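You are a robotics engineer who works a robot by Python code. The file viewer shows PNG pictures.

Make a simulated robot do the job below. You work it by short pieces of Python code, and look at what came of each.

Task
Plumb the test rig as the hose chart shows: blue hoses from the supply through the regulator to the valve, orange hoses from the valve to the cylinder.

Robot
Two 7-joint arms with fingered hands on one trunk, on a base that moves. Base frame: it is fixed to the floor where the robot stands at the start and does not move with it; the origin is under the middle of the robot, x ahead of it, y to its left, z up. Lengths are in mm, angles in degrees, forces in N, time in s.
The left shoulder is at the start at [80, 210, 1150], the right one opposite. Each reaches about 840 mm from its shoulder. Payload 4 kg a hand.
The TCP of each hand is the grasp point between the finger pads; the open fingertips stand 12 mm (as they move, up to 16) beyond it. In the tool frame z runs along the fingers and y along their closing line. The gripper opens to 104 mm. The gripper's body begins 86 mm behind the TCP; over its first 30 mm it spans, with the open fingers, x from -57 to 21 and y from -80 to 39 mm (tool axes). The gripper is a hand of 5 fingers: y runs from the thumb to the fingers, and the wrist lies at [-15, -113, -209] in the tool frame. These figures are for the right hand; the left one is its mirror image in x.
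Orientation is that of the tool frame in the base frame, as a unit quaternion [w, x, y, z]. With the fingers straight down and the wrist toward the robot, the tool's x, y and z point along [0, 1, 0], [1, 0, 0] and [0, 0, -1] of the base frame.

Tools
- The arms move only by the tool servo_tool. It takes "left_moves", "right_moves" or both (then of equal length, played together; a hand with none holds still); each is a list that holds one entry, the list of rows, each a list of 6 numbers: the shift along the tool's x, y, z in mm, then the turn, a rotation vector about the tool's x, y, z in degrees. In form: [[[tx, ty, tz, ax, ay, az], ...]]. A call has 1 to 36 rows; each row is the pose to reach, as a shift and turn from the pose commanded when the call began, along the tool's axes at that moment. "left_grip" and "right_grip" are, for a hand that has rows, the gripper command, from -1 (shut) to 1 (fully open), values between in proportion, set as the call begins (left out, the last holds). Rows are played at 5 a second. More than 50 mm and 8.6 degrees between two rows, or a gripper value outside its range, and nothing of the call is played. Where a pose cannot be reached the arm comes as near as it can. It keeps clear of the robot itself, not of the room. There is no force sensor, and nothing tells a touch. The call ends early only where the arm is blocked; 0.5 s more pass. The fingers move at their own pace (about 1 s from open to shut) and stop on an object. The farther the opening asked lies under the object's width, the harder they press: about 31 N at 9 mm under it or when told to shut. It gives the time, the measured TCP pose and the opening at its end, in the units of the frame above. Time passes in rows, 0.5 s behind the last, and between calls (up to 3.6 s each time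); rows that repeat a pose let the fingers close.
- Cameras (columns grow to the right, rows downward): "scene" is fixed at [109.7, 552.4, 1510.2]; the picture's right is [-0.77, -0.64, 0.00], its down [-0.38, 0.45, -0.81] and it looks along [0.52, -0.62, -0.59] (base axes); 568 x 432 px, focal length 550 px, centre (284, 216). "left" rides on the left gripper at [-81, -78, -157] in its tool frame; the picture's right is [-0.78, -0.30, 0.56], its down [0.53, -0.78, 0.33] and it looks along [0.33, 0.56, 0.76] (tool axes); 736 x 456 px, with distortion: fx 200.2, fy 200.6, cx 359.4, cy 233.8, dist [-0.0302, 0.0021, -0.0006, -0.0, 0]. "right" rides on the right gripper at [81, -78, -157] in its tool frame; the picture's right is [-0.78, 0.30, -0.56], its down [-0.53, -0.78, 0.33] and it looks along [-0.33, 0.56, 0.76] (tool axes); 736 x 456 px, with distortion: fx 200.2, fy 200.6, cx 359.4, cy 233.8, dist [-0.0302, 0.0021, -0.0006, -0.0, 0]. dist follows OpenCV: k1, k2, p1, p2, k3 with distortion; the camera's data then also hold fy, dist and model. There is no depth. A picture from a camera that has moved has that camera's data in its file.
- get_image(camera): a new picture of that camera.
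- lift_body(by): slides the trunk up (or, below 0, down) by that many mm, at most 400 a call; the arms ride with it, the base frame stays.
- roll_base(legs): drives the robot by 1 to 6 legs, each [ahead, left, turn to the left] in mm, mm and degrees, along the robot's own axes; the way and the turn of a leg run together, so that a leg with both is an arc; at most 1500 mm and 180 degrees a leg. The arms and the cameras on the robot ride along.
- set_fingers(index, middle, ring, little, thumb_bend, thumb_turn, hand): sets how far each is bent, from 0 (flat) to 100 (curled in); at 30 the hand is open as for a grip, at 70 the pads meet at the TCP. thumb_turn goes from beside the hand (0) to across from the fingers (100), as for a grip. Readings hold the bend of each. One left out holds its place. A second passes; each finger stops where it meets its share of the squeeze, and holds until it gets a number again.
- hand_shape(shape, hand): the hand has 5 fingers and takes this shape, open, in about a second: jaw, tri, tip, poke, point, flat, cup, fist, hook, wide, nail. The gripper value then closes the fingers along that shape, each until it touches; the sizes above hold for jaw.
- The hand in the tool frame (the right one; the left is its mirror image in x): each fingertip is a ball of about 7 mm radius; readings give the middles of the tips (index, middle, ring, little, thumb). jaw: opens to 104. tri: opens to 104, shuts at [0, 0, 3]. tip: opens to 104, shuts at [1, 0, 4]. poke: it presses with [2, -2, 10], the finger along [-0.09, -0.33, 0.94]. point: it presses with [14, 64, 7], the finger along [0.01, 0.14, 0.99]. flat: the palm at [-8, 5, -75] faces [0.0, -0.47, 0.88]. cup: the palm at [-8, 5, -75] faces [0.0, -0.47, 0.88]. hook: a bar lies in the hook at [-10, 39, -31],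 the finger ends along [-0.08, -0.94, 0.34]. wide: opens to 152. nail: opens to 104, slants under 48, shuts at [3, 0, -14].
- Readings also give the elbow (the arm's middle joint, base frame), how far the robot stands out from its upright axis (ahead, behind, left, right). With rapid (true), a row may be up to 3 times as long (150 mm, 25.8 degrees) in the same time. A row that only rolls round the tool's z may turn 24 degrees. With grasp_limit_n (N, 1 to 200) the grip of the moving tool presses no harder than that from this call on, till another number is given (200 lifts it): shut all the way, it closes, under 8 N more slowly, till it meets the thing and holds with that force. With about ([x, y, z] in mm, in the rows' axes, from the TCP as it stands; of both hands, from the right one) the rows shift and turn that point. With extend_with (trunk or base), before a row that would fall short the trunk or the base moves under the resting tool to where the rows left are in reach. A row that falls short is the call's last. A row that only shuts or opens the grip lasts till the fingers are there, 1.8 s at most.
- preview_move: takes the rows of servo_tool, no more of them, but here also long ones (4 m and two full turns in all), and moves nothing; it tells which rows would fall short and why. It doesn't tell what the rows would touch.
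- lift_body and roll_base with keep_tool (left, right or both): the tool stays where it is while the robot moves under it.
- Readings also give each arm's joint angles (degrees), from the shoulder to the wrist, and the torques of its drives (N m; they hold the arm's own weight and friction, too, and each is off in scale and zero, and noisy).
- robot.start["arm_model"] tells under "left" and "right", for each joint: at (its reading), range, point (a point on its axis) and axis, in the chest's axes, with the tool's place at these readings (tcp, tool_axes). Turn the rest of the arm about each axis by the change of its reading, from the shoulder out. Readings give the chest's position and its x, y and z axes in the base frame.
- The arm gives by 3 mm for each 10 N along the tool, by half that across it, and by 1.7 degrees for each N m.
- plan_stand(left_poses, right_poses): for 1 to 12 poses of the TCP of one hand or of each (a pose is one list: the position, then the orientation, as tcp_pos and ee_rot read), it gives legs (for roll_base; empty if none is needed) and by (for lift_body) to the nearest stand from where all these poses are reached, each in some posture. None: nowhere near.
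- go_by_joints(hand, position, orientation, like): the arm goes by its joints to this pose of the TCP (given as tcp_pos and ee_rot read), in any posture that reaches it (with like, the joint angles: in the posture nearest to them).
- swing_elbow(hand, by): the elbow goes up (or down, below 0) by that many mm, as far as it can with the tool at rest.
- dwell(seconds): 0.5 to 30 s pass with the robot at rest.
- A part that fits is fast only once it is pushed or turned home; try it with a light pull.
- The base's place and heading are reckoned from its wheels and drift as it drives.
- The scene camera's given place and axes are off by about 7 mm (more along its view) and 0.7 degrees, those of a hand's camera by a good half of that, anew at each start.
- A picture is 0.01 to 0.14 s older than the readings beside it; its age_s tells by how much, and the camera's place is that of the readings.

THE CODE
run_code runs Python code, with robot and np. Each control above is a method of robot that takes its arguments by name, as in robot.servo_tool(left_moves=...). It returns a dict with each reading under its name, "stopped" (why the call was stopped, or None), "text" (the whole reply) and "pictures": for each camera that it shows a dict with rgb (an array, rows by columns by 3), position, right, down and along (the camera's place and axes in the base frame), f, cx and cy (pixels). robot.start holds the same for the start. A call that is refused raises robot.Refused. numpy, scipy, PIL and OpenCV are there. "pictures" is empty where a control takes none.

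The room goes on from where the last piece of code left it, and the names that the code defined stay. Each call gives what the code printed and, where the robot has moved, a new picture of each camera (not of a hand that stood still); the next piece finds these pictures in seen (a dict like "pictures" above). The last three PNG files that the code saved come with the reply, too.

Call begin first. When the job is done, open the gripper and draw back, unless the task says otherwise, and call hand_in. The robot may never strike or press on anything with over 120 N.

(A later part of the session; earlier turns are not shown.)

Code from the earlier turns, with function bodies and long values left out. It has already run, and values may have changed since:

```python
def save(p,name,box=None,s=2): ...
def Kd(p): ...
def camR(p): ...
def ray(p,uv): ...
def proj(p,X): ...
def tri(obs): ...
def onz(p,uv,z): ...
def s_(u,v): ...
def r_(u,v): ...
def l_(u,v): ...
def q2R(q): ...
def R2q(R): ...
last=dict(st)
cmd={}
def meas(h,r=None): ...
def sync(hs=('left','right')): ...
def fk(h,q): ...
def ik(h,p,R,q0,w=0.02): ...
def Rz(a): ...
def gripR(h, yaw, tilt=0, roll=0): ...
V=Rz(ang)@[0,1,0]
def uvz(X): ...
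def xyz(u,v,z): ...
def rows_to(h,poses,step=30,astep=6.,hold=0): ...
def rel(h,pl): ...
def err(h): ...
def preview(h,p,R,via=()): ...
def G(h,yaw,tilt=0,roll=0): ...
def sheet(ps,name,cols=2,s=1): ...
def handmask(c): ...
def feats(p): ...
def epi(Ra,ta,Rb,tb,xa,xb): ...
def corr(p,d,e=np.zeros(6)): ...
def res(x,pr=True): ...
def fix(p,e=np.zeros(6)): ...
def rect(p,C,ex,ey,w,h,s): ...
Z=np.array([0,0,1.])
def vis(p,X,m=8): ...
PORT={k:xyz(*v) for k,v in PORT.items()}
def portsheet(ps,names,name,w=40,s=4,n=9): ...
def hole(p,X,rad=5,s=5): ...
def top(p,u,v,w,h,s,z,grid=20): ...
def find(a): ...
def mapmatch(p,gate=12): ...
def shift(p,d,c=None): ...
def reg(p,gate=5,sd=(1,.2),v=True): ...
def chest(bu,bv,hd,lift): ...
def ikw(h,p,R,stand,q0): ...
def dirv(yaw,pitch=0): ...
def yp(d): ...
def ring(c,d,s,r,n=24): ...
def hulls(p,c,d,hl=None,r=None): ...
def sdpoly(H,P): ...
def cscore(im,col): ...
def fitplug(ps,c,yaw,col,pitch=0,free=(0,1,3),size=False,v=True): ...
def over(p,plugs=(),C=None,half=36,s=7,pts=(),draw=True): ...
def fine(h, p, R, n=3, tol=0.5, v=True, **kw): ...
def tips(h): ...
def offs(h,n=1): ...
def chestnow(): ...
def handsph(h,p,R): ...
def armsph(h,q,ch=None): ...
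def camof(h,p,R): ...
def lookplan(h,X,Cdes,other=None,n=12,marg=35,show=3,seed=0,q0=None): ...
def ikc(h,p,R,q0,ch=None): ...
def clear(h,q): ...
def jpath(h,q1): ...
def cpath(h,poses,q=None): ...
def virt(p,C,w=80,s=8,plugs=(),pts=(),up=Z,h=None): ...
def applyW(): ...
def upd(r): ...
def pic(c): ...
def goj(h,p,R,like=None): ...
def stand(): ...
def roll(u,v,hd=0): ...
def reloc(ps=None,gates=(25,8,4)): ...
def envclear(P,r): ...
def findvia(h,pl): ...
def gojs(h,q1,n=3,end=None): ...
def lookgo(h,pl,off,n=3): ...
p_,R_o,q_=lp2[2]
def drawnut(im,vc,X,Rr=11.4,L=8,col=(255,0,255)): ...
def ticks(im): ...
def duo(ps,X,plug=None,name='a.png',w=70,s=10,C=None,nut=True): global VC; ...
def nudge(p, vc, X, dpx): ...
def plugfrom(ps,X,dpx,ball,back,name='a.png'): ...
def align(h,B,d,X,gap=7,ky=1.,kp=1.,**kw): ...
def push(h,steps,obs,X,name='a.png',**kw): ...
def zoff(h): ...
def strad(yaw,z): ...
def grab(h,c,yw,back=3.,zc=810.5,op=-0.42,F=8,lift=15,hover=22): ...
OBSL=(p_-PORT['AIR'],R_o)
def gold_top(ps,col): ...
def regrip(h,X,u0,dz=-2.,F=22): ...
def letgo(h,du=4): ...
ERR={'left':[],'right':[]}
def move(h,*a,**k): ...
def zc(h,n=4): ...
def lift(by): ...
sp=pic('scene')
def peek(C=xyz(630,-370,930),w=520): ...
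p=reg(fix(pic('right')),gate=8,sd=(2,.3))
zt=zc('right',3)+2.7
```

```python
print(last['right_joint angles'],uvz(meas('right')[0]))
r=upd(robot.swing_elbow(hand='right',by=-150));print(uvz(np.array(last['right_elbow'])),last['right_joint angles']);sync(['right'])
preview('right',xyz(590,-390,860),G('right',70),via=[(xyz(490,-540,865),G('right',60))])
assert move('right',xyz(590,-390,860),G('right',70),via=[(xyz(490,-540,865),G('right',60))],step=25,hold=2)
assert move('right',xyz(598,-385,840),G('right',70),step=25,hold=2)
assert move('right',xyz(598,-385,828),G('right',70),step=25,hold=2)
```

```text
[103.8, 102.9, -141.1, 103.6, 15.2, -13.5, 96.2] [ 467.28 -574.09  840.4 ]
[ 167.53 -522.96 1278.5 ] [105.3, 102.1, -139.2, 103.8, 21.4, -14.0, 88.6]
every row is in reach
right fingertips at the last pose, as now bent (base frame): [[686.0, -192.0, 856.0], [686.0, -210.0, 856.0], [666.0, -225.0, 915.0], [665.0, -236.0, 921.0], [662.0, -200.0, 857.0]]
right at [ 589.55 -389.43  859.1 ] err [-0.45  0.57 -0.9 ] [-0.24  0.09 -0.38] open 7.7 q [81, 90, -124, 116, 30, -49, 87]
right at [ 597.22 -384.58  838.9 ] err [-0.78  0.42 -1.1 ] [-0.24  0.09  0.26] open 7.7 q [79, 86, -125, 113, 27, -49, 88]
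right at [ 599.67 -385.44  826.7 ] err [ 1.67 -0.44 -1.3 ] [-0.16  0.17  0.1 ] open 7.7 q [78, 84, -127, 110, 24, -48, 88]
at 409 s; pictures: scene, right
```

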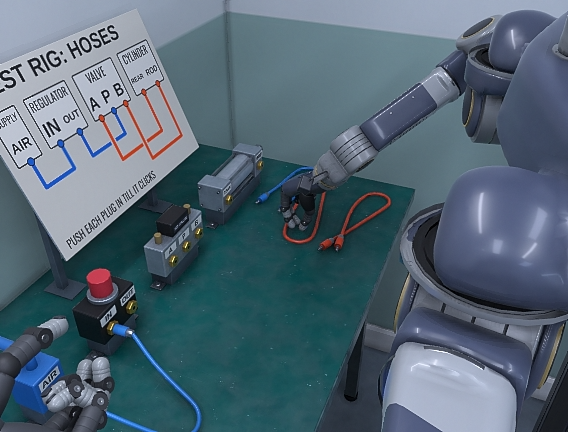

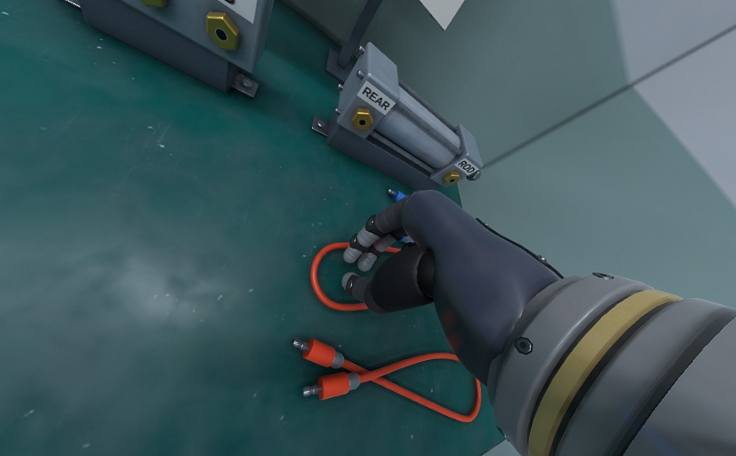

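```python
assert move('right',xyz(598,-385,814),step=5,hold=1)
assert move('right',xyz(580,-235,814),via=[(xyz(585,-330,814),G('right',70))],step=10,hold=1)
assert move('right',xyz(585,-250,870),via=[(xyz(581,-245,816),G('right',70))],step=15)
assert move('right',xyz(640,-440,890),G('right',90),grip=-0.42,step=25,hold=2)
sp=pic('scene');p=reg(fix(pic('right')),gate=8,sd=(2,.3));save(top(p,590,-410,520,380,2.4,808,50),'a.png',s=1)
```

```text
right at [ 599.6  -386.36  812.9 ] err [ 1.6  -1.36 -1.1 ] [-0.16  0.17  0.1 ] open 7.7 q [78, 82, -128, 109, 22, -48, 89]
right at [ 580.82 -237.93  815.3 ] err [ 0.82 -2.93  1.3 ] [-0.41 -0.23 -0.06] open 7.8 q [58, 66, -123, 117, 15, -79, 100]
right at [ 586.95 -248.92  869.6 ] err [ 1.95  1.08 -0.4 ] [-0.4   0.25  0.26] open 9.3 q [61, 74, -114, 123, 25, -81, 95]
right at [ 640.98 -438.79  889.2 ] err [ 0.98  1.21 -0.8 ] [-0.14  0.39 -0.06] open 30.2 q [79, 102, -124, 100, 72, -21, 36]
reg right 37 inl 21 [ 0.38 -0.99  0.85] [0.11 0.08 0.08]
at 418 s; pictures: scene, right, a.png
```

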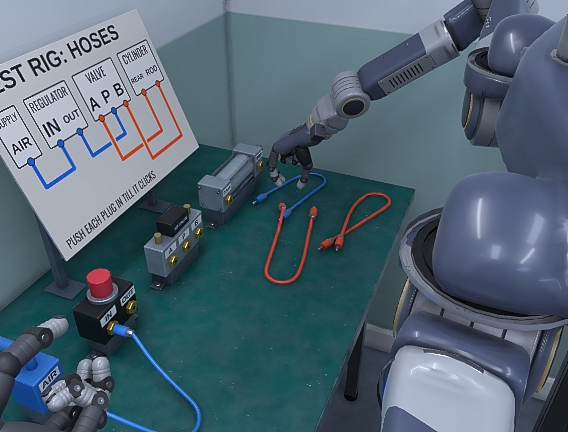

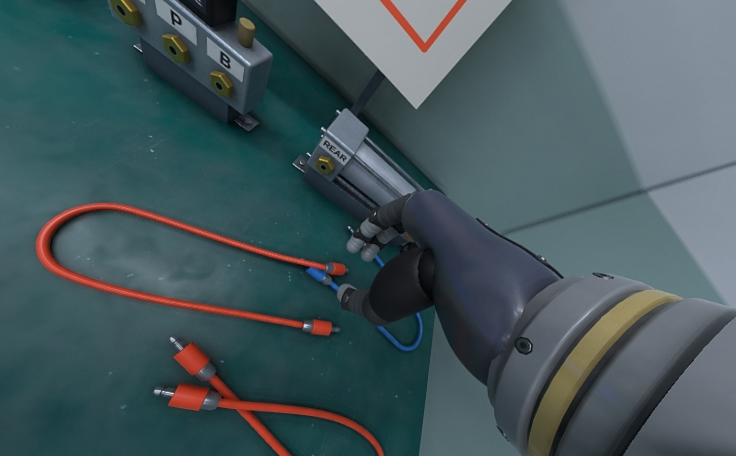

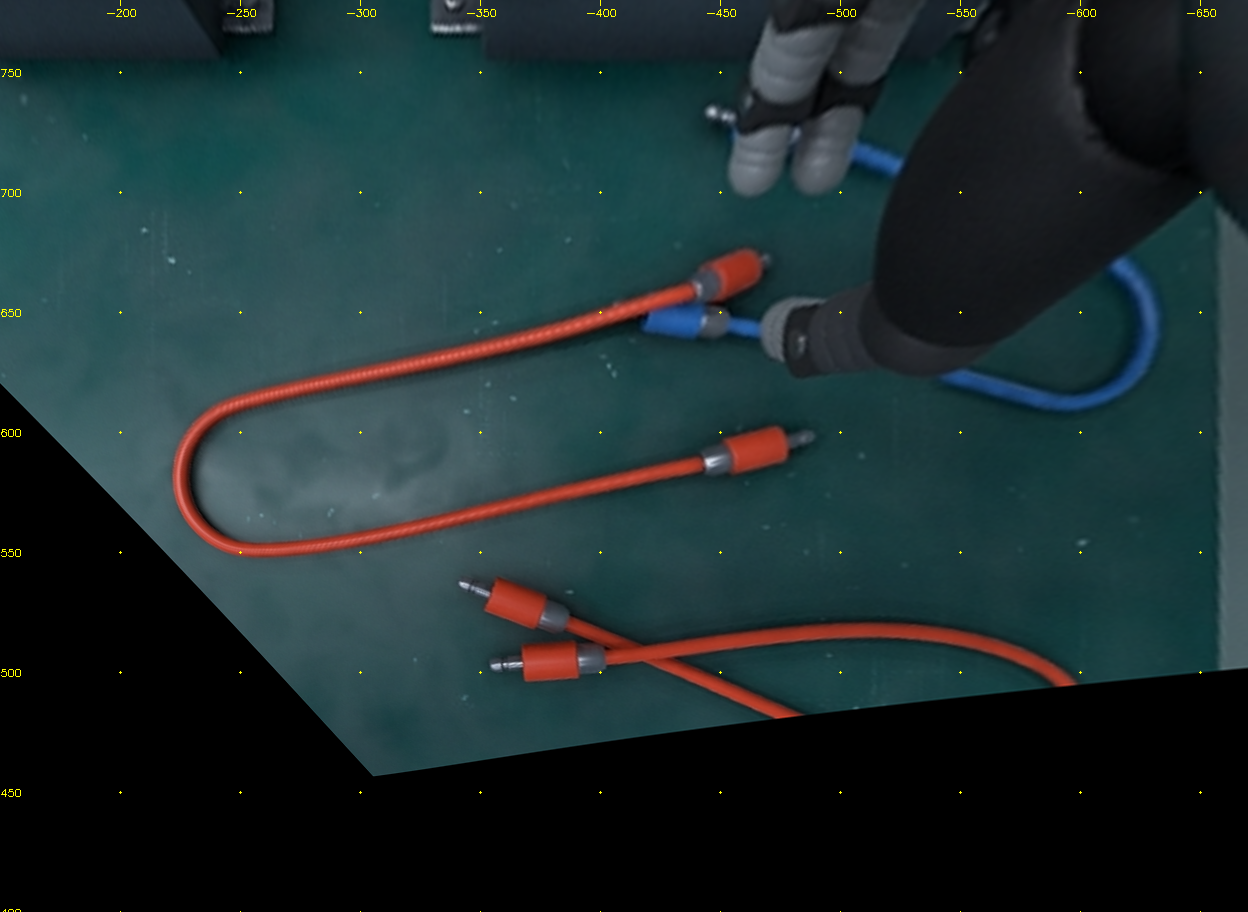

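```python
assert move('right',xyz(583,-255,850),G('right',70),grip=-0.85,step=25,hold=2)
assert move('right',xyz(583,-252,814),step=6,hold=1)
assert move('right',xyz(525,-160,814),via=[(xyz(565,-215,814),G('right',70))],step=10,hold=1)
assert move('right',xyz(535,-180,870),via=[(xyz(529,-169,816),G('right',70))],step=15)
assert move('right',xyz(630,-410,890),G('right',90),grip=-0.42,step=25,hold=2)
sp=pic('scene');p=reg(fix(pic('right')),gate=8,sd=(2,.3));save(top(p,590,-410,520,380,2.4,808,50),'a.png',s=1)
```

```text
right at [ 581.76 -255.9   848.1 ] err [-1.24 -0.9  -1.9 ] [ 0.17  0.16 -0.06] open 5.9 q [65, 69, -118, 121, 19, -79, 93]
right at [ 584.11 -252.02  813.9 ] err [ 1.11 -0.02 -0.1 ] [ 0.    0.16 -0.06] open 5.9 q [63, 65, -122, 117, 14, -76, 96]
right at [ 524.64 -160.53  814.1 ] err [-0.36 -0.53  0.1 ] [ 0.17  0.16 -0.06] open 5.3 q [48, 52, -123, 120, 6, -97, 105]
right at [ 536.4  -180.06  869.7 ] err [ 1.4  -0.06 -0.3 ] [ 0.    0.16 -0.06] open 5.3 q [50, 57, -114, 128, 14, -101, 99]
right at [ 629.7  -409.56  891.4 ] err [-0.3   0.44  1.4 ] [-0.02  0.16  0.1 ] open 26.5 q [84, 94, -116, 106, 61, -32, 41]
reg right 53 inl 33 [0.21 0.02 0.34] [0.12 0.25 0.09]
at 430 s; pictures: scene, right, a.png
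```

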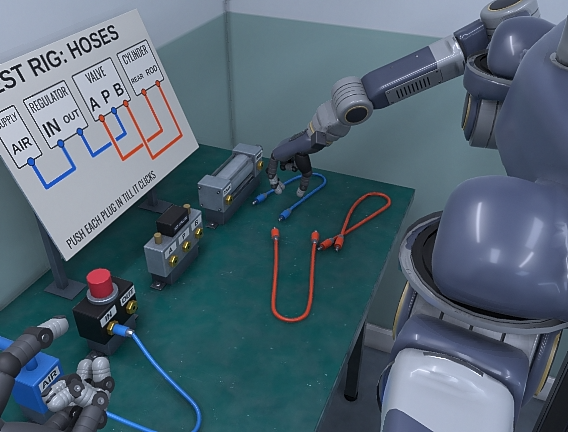

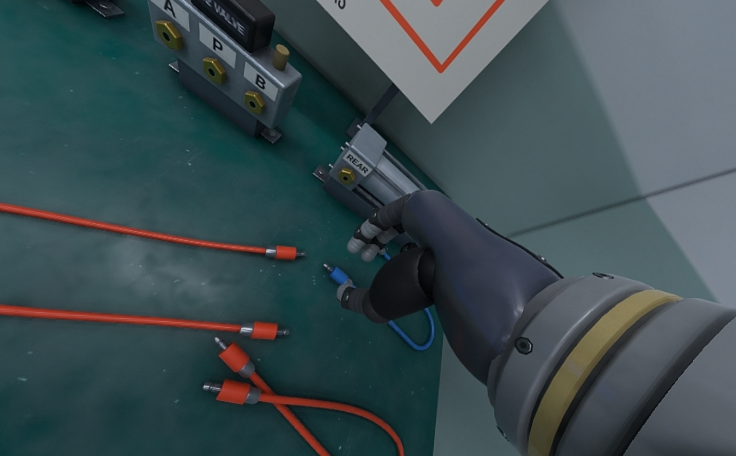

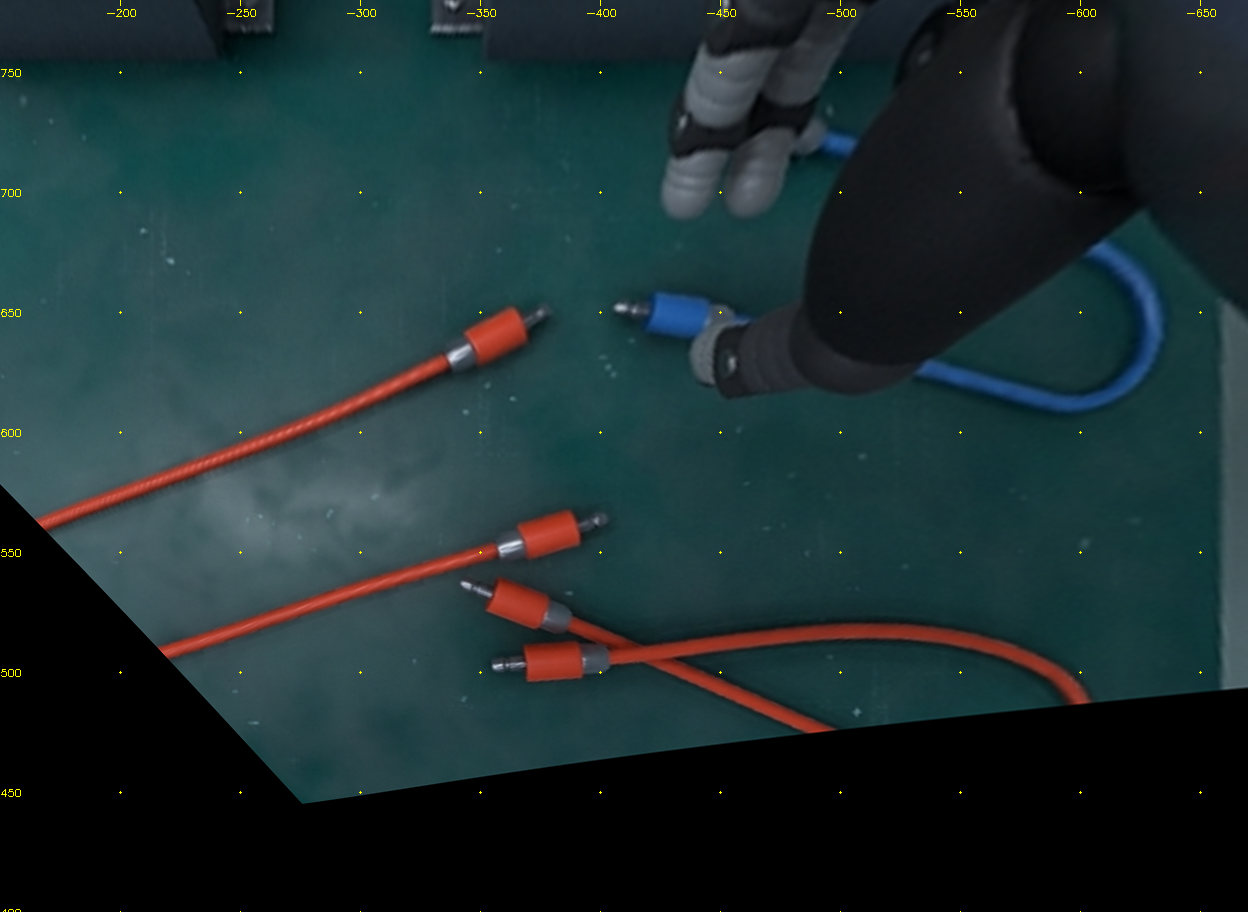

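```python
c,yw,_=fitplug([p],xyz(649,-433,810),84,'b')
assert move('right',c*[1,1,0]+Z*850,G('right',yw),step=20,hold=2)
grab.col='b';print(zc('right',4));grab('right',c,yw,back=3,zc=zc('right',4))
assert move('right',xyz(680,-400,925),G('right',85,10),step=12,astep=3,hold=1)
```

```text
plug [ 647.72 -429.98  810.     81.47    0.     11.1     7.6 ] rms 0.139
right at [ 646.25 -429.53  849.  ] err [-1.47  0.45 -1.  ] [-0.35  0.3   0.15] open 26.5 q [81, 85, -116, 99, 49, -37, 50]
810.25
right at [ 646.33 -433.32  832.9 ] err [-0.94 -0.37  0.65] [-0.35  0.3   0.31] open 26.5 q [81, 82, -117, 97, 47, -35, 50]
plug [ 647.74 -430.6   810.     80.49    0.     11.1     7.6 ] rms 0.151
right at [ 647.61 -432.56  812.4 ] err [0.32 0.82 2.15] [-0.14 -0.34  0.31] open 32.4 q [81, 78, -119, 94, 42, -34, 52]
right at [ 646.42 -431.67  813.5 ] err [-0.87  1.71  3.25] [-0.19  0.31 -0.01] open 4.9 q [81, 79, -119, 94, 43, -34, 52]
right at [ 646.69 -432.17  824.4 ] err [-0.6   1.21 -0.85] [-0.17  0.15 -0.1 ] open 4.9 q [81, 80, -118, 96, 45, -35, 51]
[[8.2, 8.7, 4.3], [-9.1, 8.9, 5.0], [-24.5, -5.0, -64.8], [-37.7, -4.7, -69.9], [0.4, -15.7, 3.8]]
right at [ 679.51 -398.03  925.  ] err [-0.49  1.97  0.  ] [-0.14  0.16 -0.15] open 4.8 q [78, 96, -110, 97, 82, -32, 34]
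at 440 s; pictures: scene, right, a.png
```

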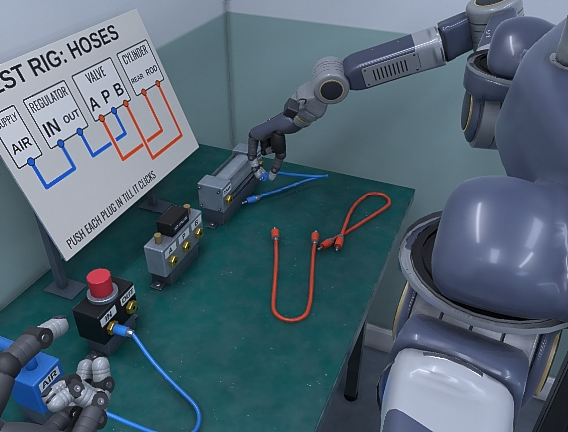

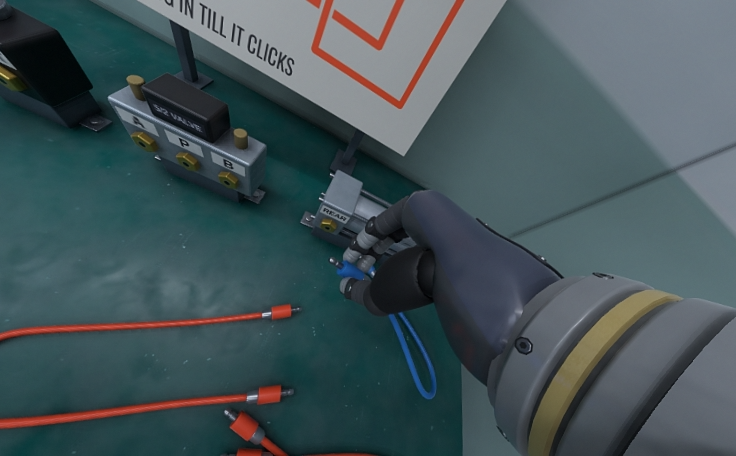

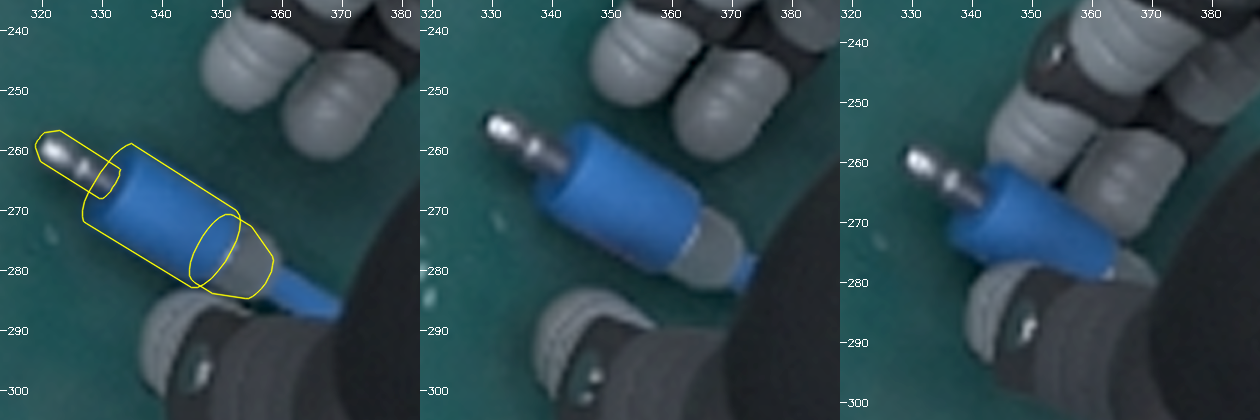

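```python
assert move('right',xyz(660,-280,935),G('right',80,10),step=12,astep=3,hold=1)
s1=pic('scene')
assert move('right',xyz(650,-170,930),G('right',70,10),step=12,astep=3,hold=1)
s2=pic('scene')
sheet([over(s,C=xyz(660,-300,840),half=105,s=3) for s in (s1,s2)],'a.png')
```

```text
right at [ 660.26 -279.28  935.5 ] err [0.26 0.72 0.5 ] [-0.01  0.26  0.13] open 4.8 q [68, 92, -106, 113, 52, -49, 76]
right at [ 650.42 -169.71  929.5 ] err [ 0.42  0.29 -0.5 ] [-0.25  0.41  0.12] open 4.5 q [44, 85, -104, 115, 41, -76, 104]
at 446 s; pictures: scene, right, a.png
```

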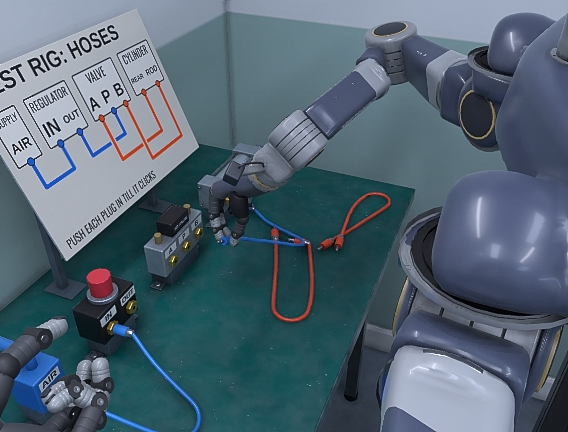

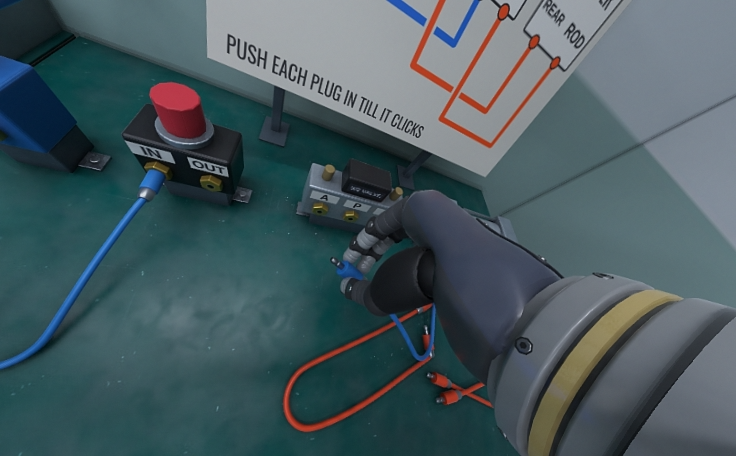

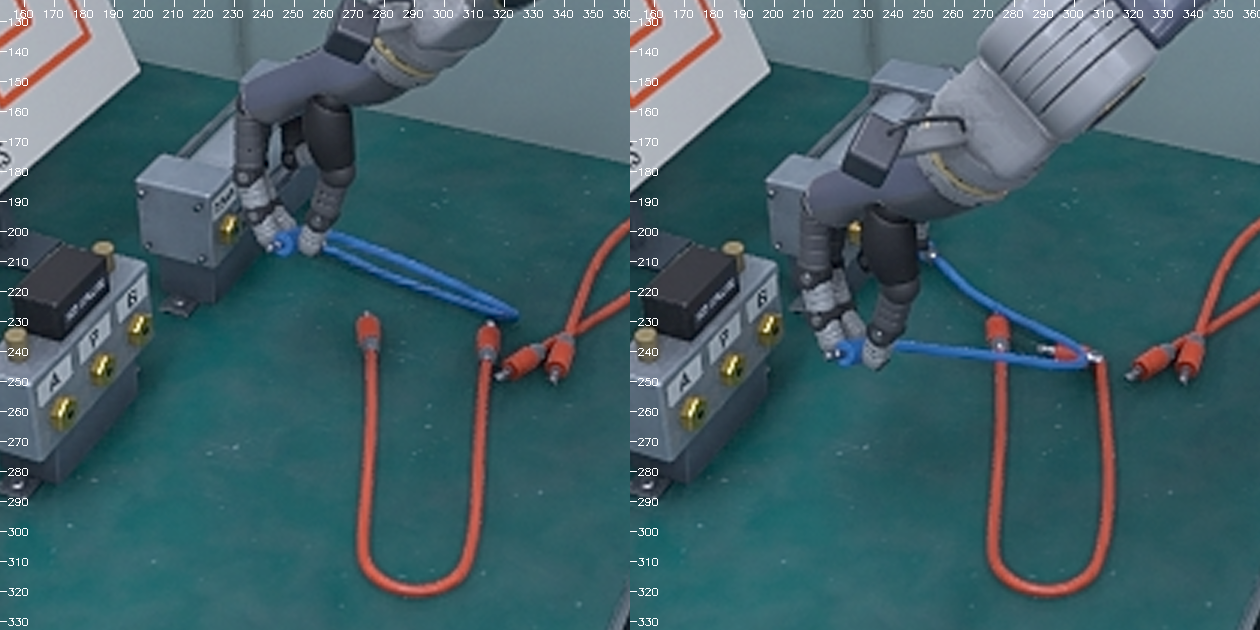

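```python
assert move('right',xyz(670,-250,1040),G('right',70,30),step=12,astep=3,hold=1)
s1=pic('scene')
assert move('right',xyz(680,-170,1100),G('right',70,35),step=12,astep=3,hold=1)
s2=pic('scene')
sheet([over(s,C=xyz(660,-280,900),half=105,s=3) for s in (s1,s2)],'a.png')
```

```text
right at [ 671.95 -249.5  1038.7 ] err [ 1.95  0.5  -1.3 ] [-0.25  0.19 -0.03] open 5.5 q [74, 90, -87, 117, 65, -54, 82]
right at [ 681.6  -172.11 1100.4 ] err [ 1.6  -2.11  0.4 ] [-0.18  0.21 -0.22] open 5.5 q [61, 97, -78, 117, 68, -61, 96]
at 452 s; pictures: scene, right, a.png
```

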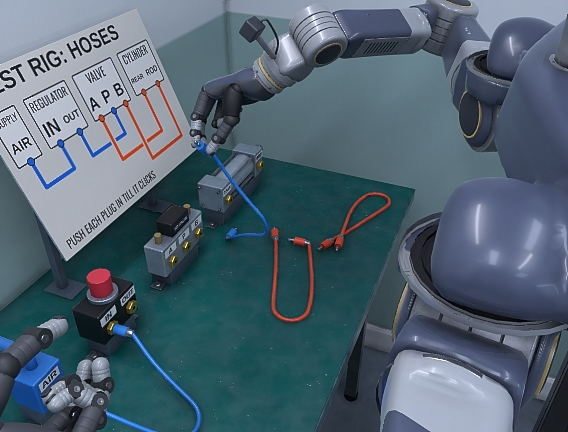

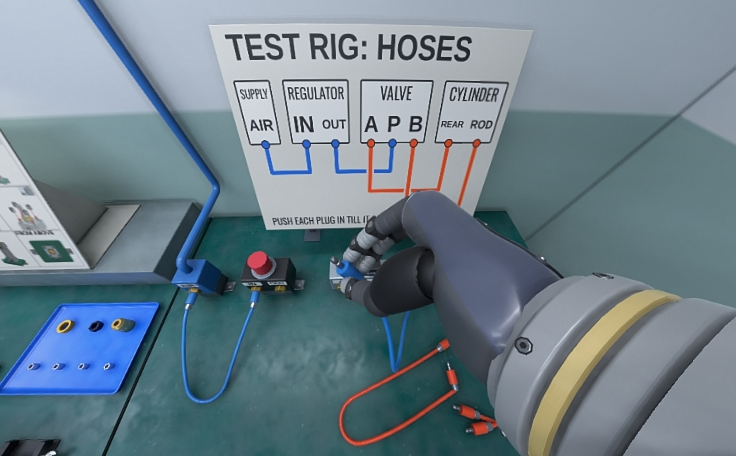

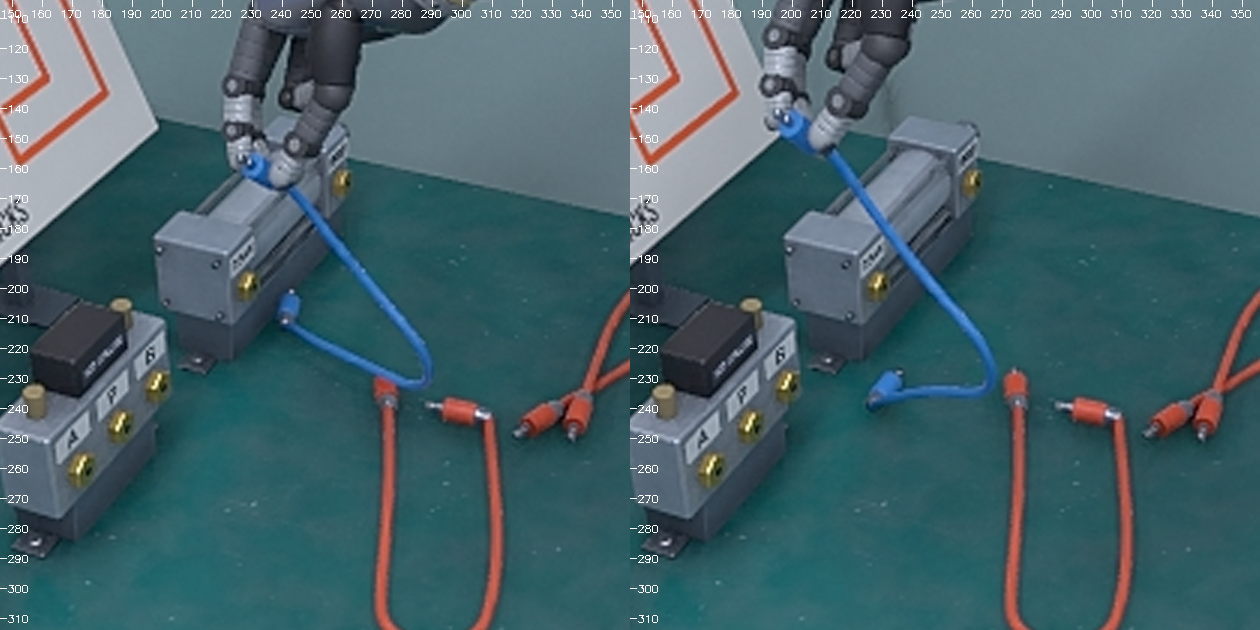

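```python
assert move('right',xyz(665,-170,1105),G('right',65,35),step=12,astep=3)
roll(170,130);upd(robot.dwell(seconds=.5));ps=reloc();print(uvz(meas('right')[0]))
w_=[(xyz(600,-20,1110),G('right',55,30)),(xyz(570,-30,1090),G('right',50,25))]
preview('right',*w_[-1],via=w_[:-1])
```

```text
right at [ 667.21 -170.91 1104.8 ] err [ 2.21 -0.91 -0.2 ] [ 0.23  0.06 -0.2 ] open 5.5 q [61, 98, -77, 121, 64, -66, 106]
stand [170.82 128.52   0.56]
reloc n [7, 34] d [-1.83 -1.97] 0.04 med 0.84
[ 662.61   -6.07 1103.7 ]
every row is in reach
right fingertips at the last pose, as now bent (base frame): [[561.0, 143.0, 1090.0], [554.0, 130.0, 1083.0], [526.0, 94.0, 1139.0], [520.0, 82.0, 1138.0], [535.0, 145.0, 1087.0]]
at 456 s; pictures: scene, right, left
```

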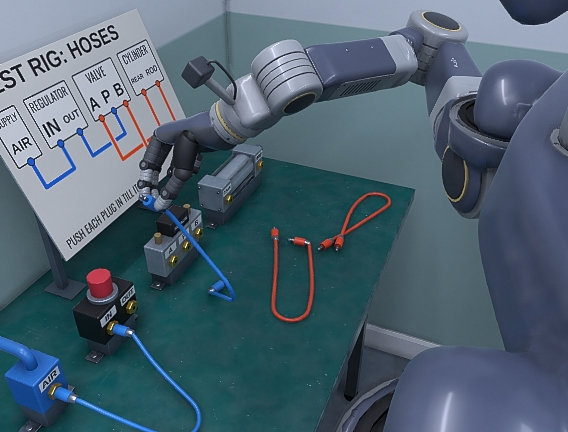

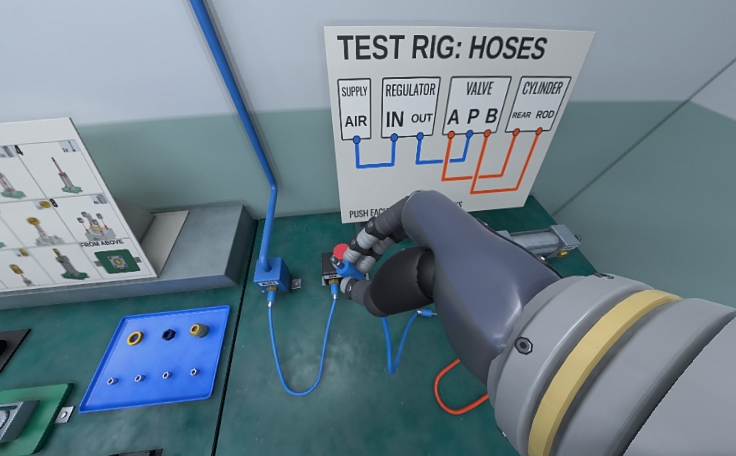

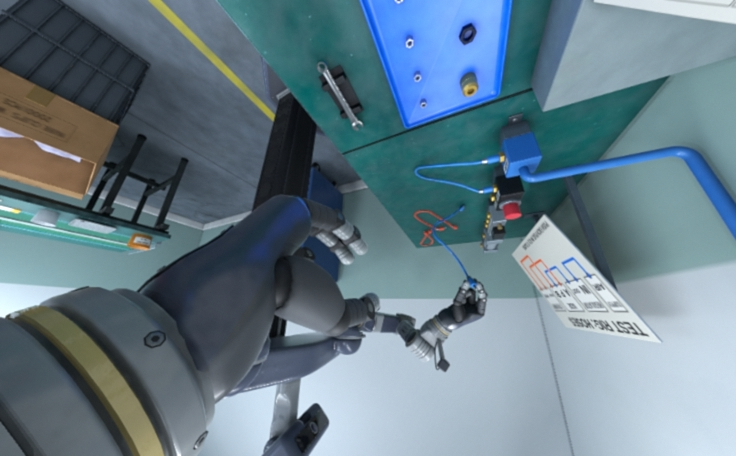

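```python
w_=[(xyz(600,-30,1110),G('right',55,30)),(xyz(560,-50,1100),G('right',50,25))]
assert move('right',*w_[-1],via=w_[:-1],step=12,astep=3,hold=1);s1=pic('scene')
assert move('right',xyz(590,-30,980),G('right',35,15),step=12,astep=3,hold=1);s2=pic('scene')
sheet([over(s,C=xyz(600,-80,850),half=105,s=3) for s in (s1,s2)],'a.png')
```

```text
right at [ 557.37  -50.89 1098.2 ] err [-2.63 -0.89 -1.8 ] [ 0.32  0.27 -0.1 ] open 5.5 q [62, 100, -63, 138, 73, -98, 122]
right at [589.54 -33.07 979.4 ] err [-0.46 -3.07 -0.6 ] [0.05 0.05 0.1 ] open 4.9 q [37, 94, -97, 125, 56, -104, 147]
at 461 s; pictures: scene, right, a.png
```

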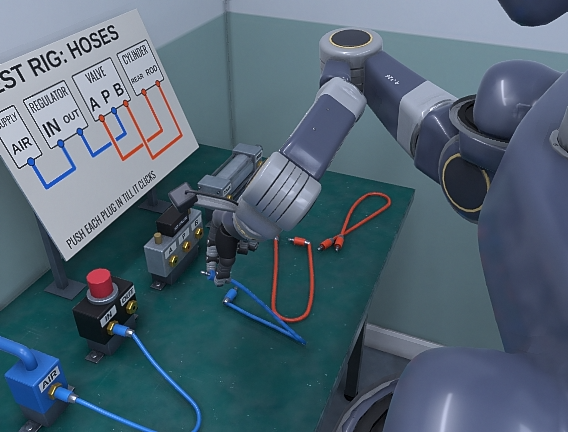

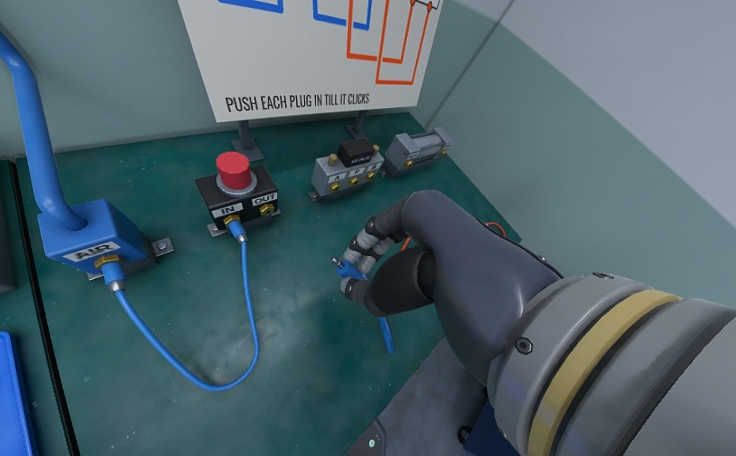

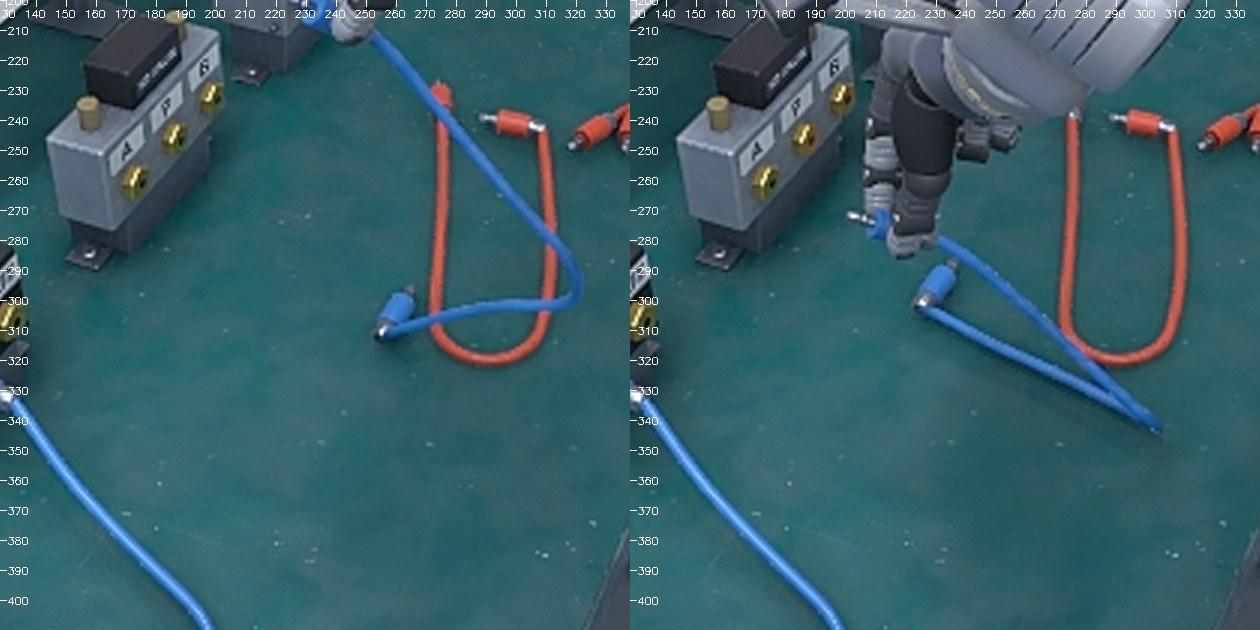

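```python
assert move('right',xyz(640,-100,890),G('right',20,5),step=12,astep=3,hold=1)
roll(170,220);upd(robot.dwell(seconds=.5));ps=reloc();print(uvz(meas('right')[0]))
X=PORT['OUT']
assert move('right',X+xyz(-45,-3,2),G('right',-2),step=12,astep=4,hold=1)
def obsway(X,d=xyz(15,0,0)):
    po=X+OBSL[0]+d
    way=[(po+xyz(-60,160,200),R_o),(po+xyz(-20,50,50),R_o),(po,R_o)]
    print(cpath('left',rows_to('left',way,40,10)));preview('left',po,R_o,via=way[:-1]);return way
way=obsway(X)
```

```text
right at [ 635.96 -100.82  890.2 ] err [-4.04 -0.82  0.2 ] [-0.11  0.01  0.01] open 5.2 q [38, 87, -109, 104, 55, -98, 142]
stand [165.11 217.99   0.89]
reloc n [7, 33] d [-1.7  -2.06] 0.21 med 0.61
[638.17 -11.   891.7 ]
right at [699.69 -20.07 865.2 ] err [-1.08  0.64 -0.08] [-0.1  -0.13  0.28] open 5.2 q [26, 82, -104, 72, 63, -103, 141]
(array([44.53, 32.48]), np.float64(0.0), [5, 76, -110, 75, -37, 24, -46])
every row is in reach
left fingertips at the last pose, as now bent (base frame): [[560.0, 155.0, 885.0], [545.0, 149.0, 893.0], [519.0, 203.0, 927.0], [507.0, 206.0, 932.0], [570.0, 163.0, 936.0]]
at 468 s; pictures: scene, right, left
```

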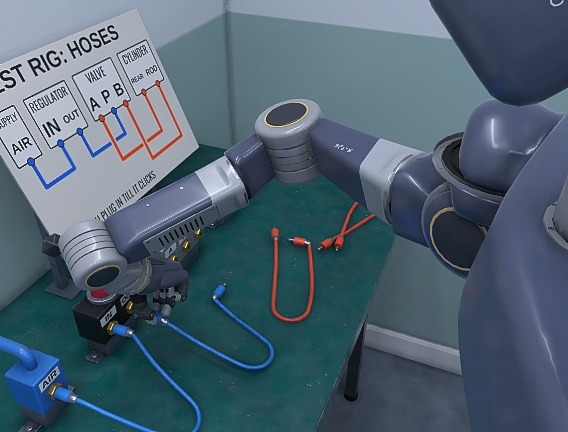

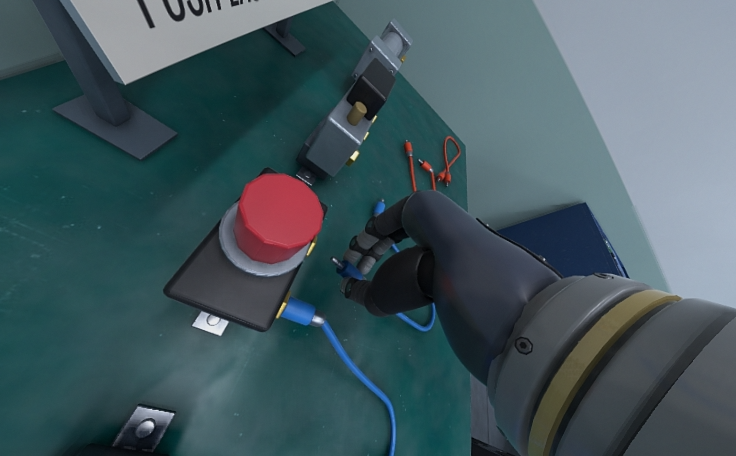

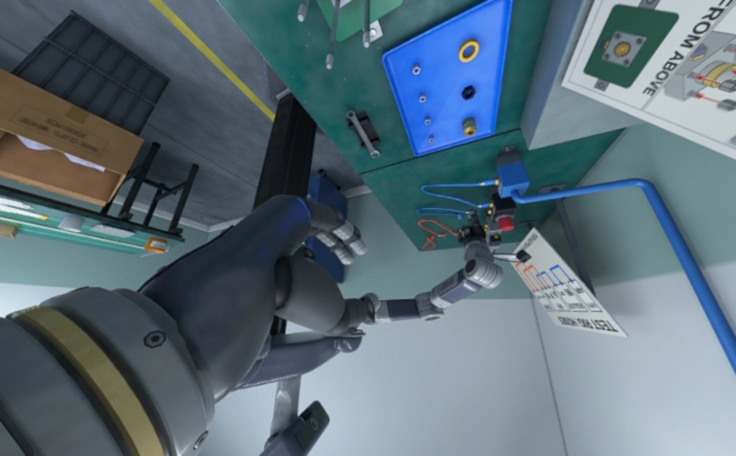

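```python
def obsin(way):
    for w in way:
        assert move('left',*w,step=30,hold=1,quiet=True);cl=clear('left',last['left_joint angles']);print(np.round(cl));assert min(cl)>15
    upd(robot.dwell(seconds=.5))
obsin(way)
pl_,pr_=fix(pic('left')),fix(pic('right'))
duo([pl_,pr_],X)
```

```text
[173.  83.]
[89. 50.]
[48. 33.]
at 476 s; pictures: scene, left, a.png
```

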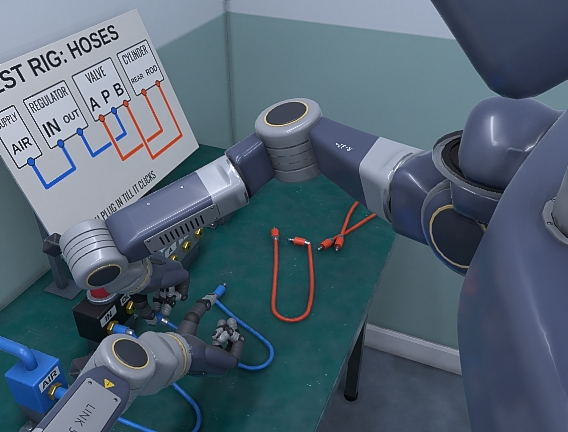

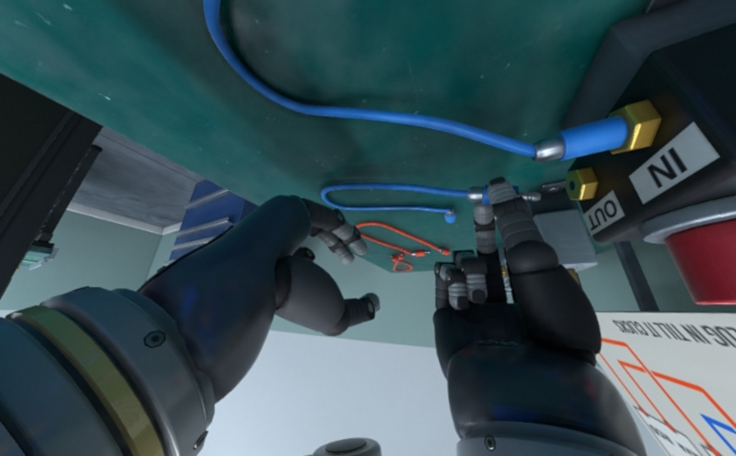

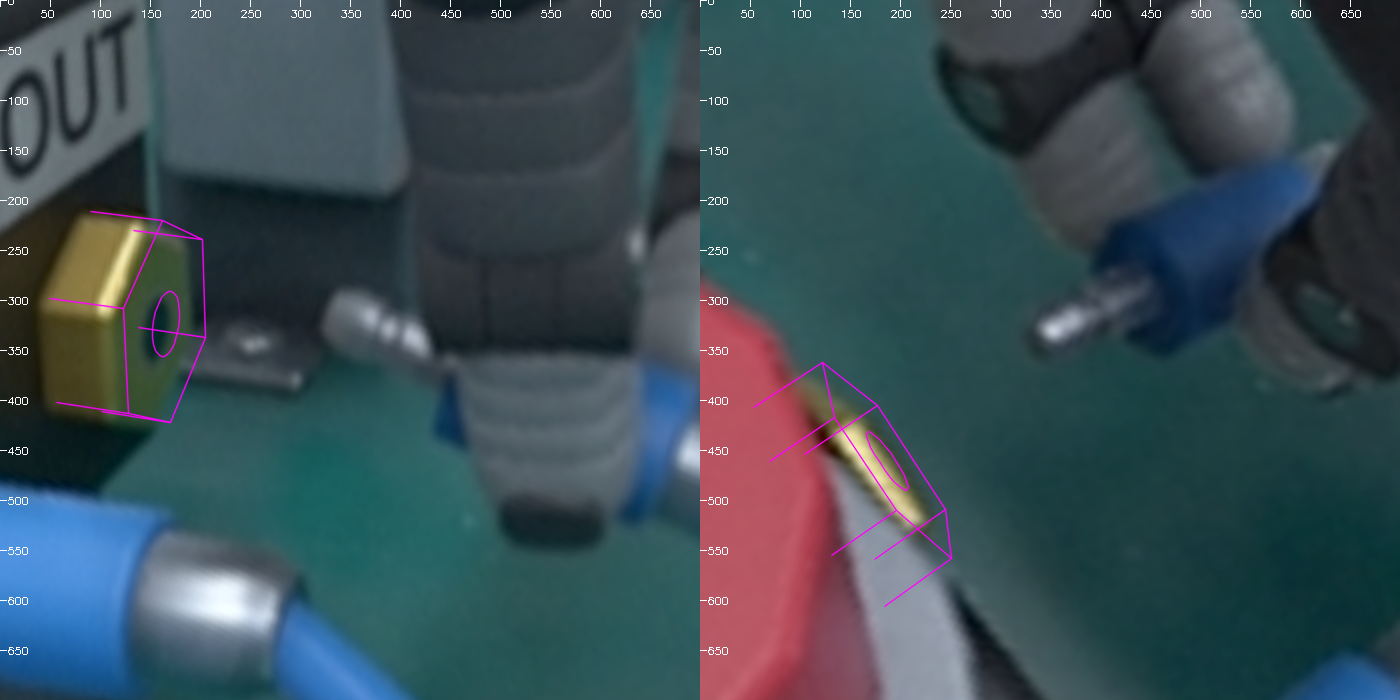

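```python
print([np.round(uvz(e),1) for e in ERR['right'][-3:]])
assert move('right',xyz(695,-21,822),step=10,hold=1)
assert move('right',xyz(695,-21,813),step=3,hold=1)
move('right',grip=-0.42,hold=4)
assert move('right',xyz(695,-21,835),step=8,hold=2)
p=fix(pic('right'));c,yw,_=fitplug([p],xyz(698,-18,810),0,'b')
save(over(p,[(c,yw,0)],half=45,s=6),'b.png',s=1)
```

```text
[array([-0.5, -3.1, -0.6]), array([-4. , -0.8,  0.2]), array([-1.1,  0.6, -0.1])]
right at [696.46 -21.08 820.7 ] err [ 1.46 -0.08 -1.3 ] [ 0.02 -0.11  0.28] open 5.6 q [25, 77, -107, 70, 60, -99, 143]
right at [695.3  -20.41 815.9 ] err [0.3  0.59 2.9 ] [-0.08 -0.24  0.28] open 5.9 q [24, 76, -107, 69, 59, -98, 143]
right at [694.71 -22.01 812.7 ] err [-0.29 -1.01 -0.3 ] [ 0.02 -0.11  0.28] open 31.0 q [25, 76, -108, 69, 59, -98, 143]
right at [696.85 -19.1  835.1 ] err [1.85 1.9  0.1 ] [ 0.02 -0.11  0.28] open 31.0 q [25, 78, -106, 71, 60, -101, 143]
plug [698.53 -16.11 810.     0.43   0.    11.1    7.6 ] rms 0.178
at 482 s; pictures: scene, right, b.png
```

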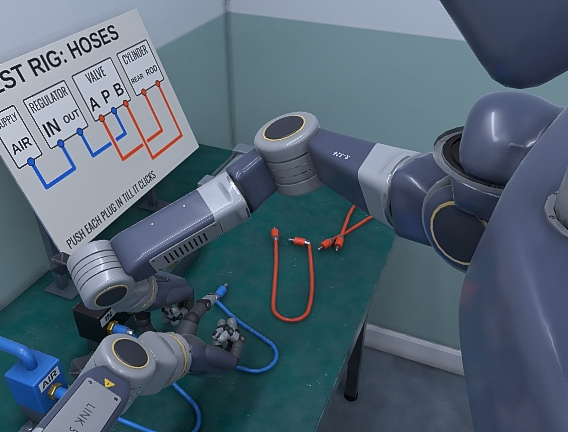

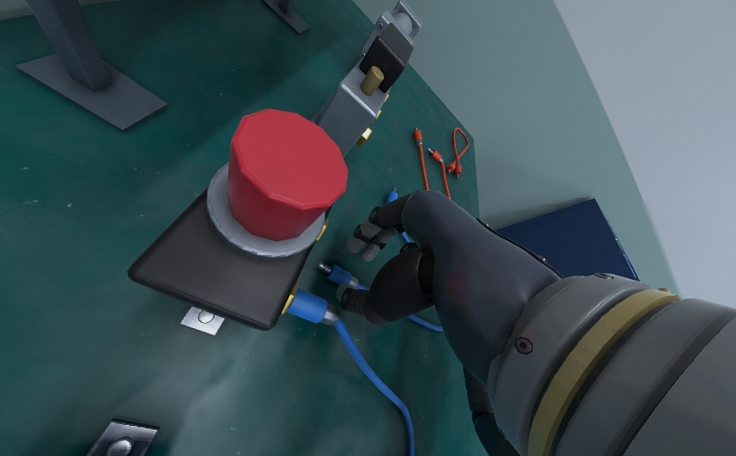

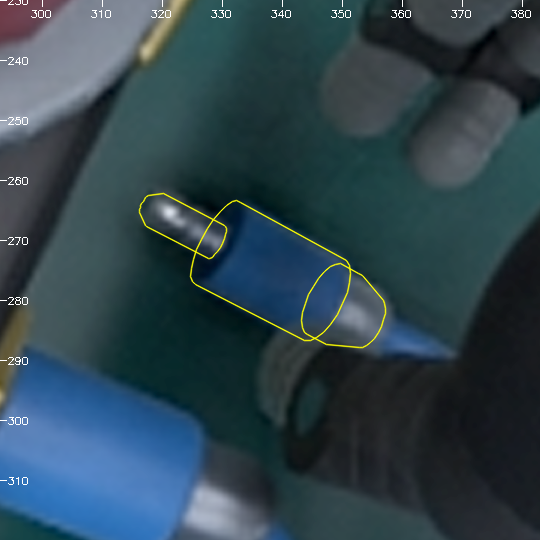

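```python
T=c-3.5*dirv(yw)-V*2.5;T[2]=810.7;R=G('right',0)
assert move('right',T+Z*8,R,step=8,quiet=True)
assert move('right',T,R,step=3,hold=2)
move('right',grip=-1,hold=7,grasp_limit_n=6)
move('right',cmd['right'][0]+Z*15,grip=-1,step=4,hold=1,grasp_limit_n=9)
assert move('right',X+xyz(-45,-3,2),G('right',-2),step=10,astep=4,hold=2)
print(last['right_fingertips'])
pl_,pr_=fix(pic('left')),fix(pic('right'))
duo([pl_,pr_],X)
```

```text
right at [696.63 -19.46 812.4 ] err [ 1.6  -0.82  1.7 ] [ 0.37 -0.17  0.24] open 30.8 q [25, 76, -108, 70, 59, -97, 143]
right at [694.41 -17.84 811.8 ] err [-0.62  0.8   1.1 ] [ 0.24 -0.08  0.35] open 8.3 q [25, 76, -108, 70, 59, -97, 143]
right at [693.5  -19.45 824.5 ] err [-1.53 -0.81 -1.2 ] [ 0.24 -0.08  0.35] open 7.7 q [25, 77, -107, 71, 60, -99, 142]
right at [701.11 -20.19 863.4 ] err [ 0.34  0.52 -1.88] [0.2  0.26 0.16] open 7.3 q [26, 81, -104, 72, 63, -103, 141]
[[7.5, 8.5, 3.6], [-8.8, 8.6, 3.8], [-25.1, -4.1, -65.5], [-37.4, -4.9, -70.9], [1.1, -15.8, 2.6]]
at 489 s; pictures: scene, right, a.png
```

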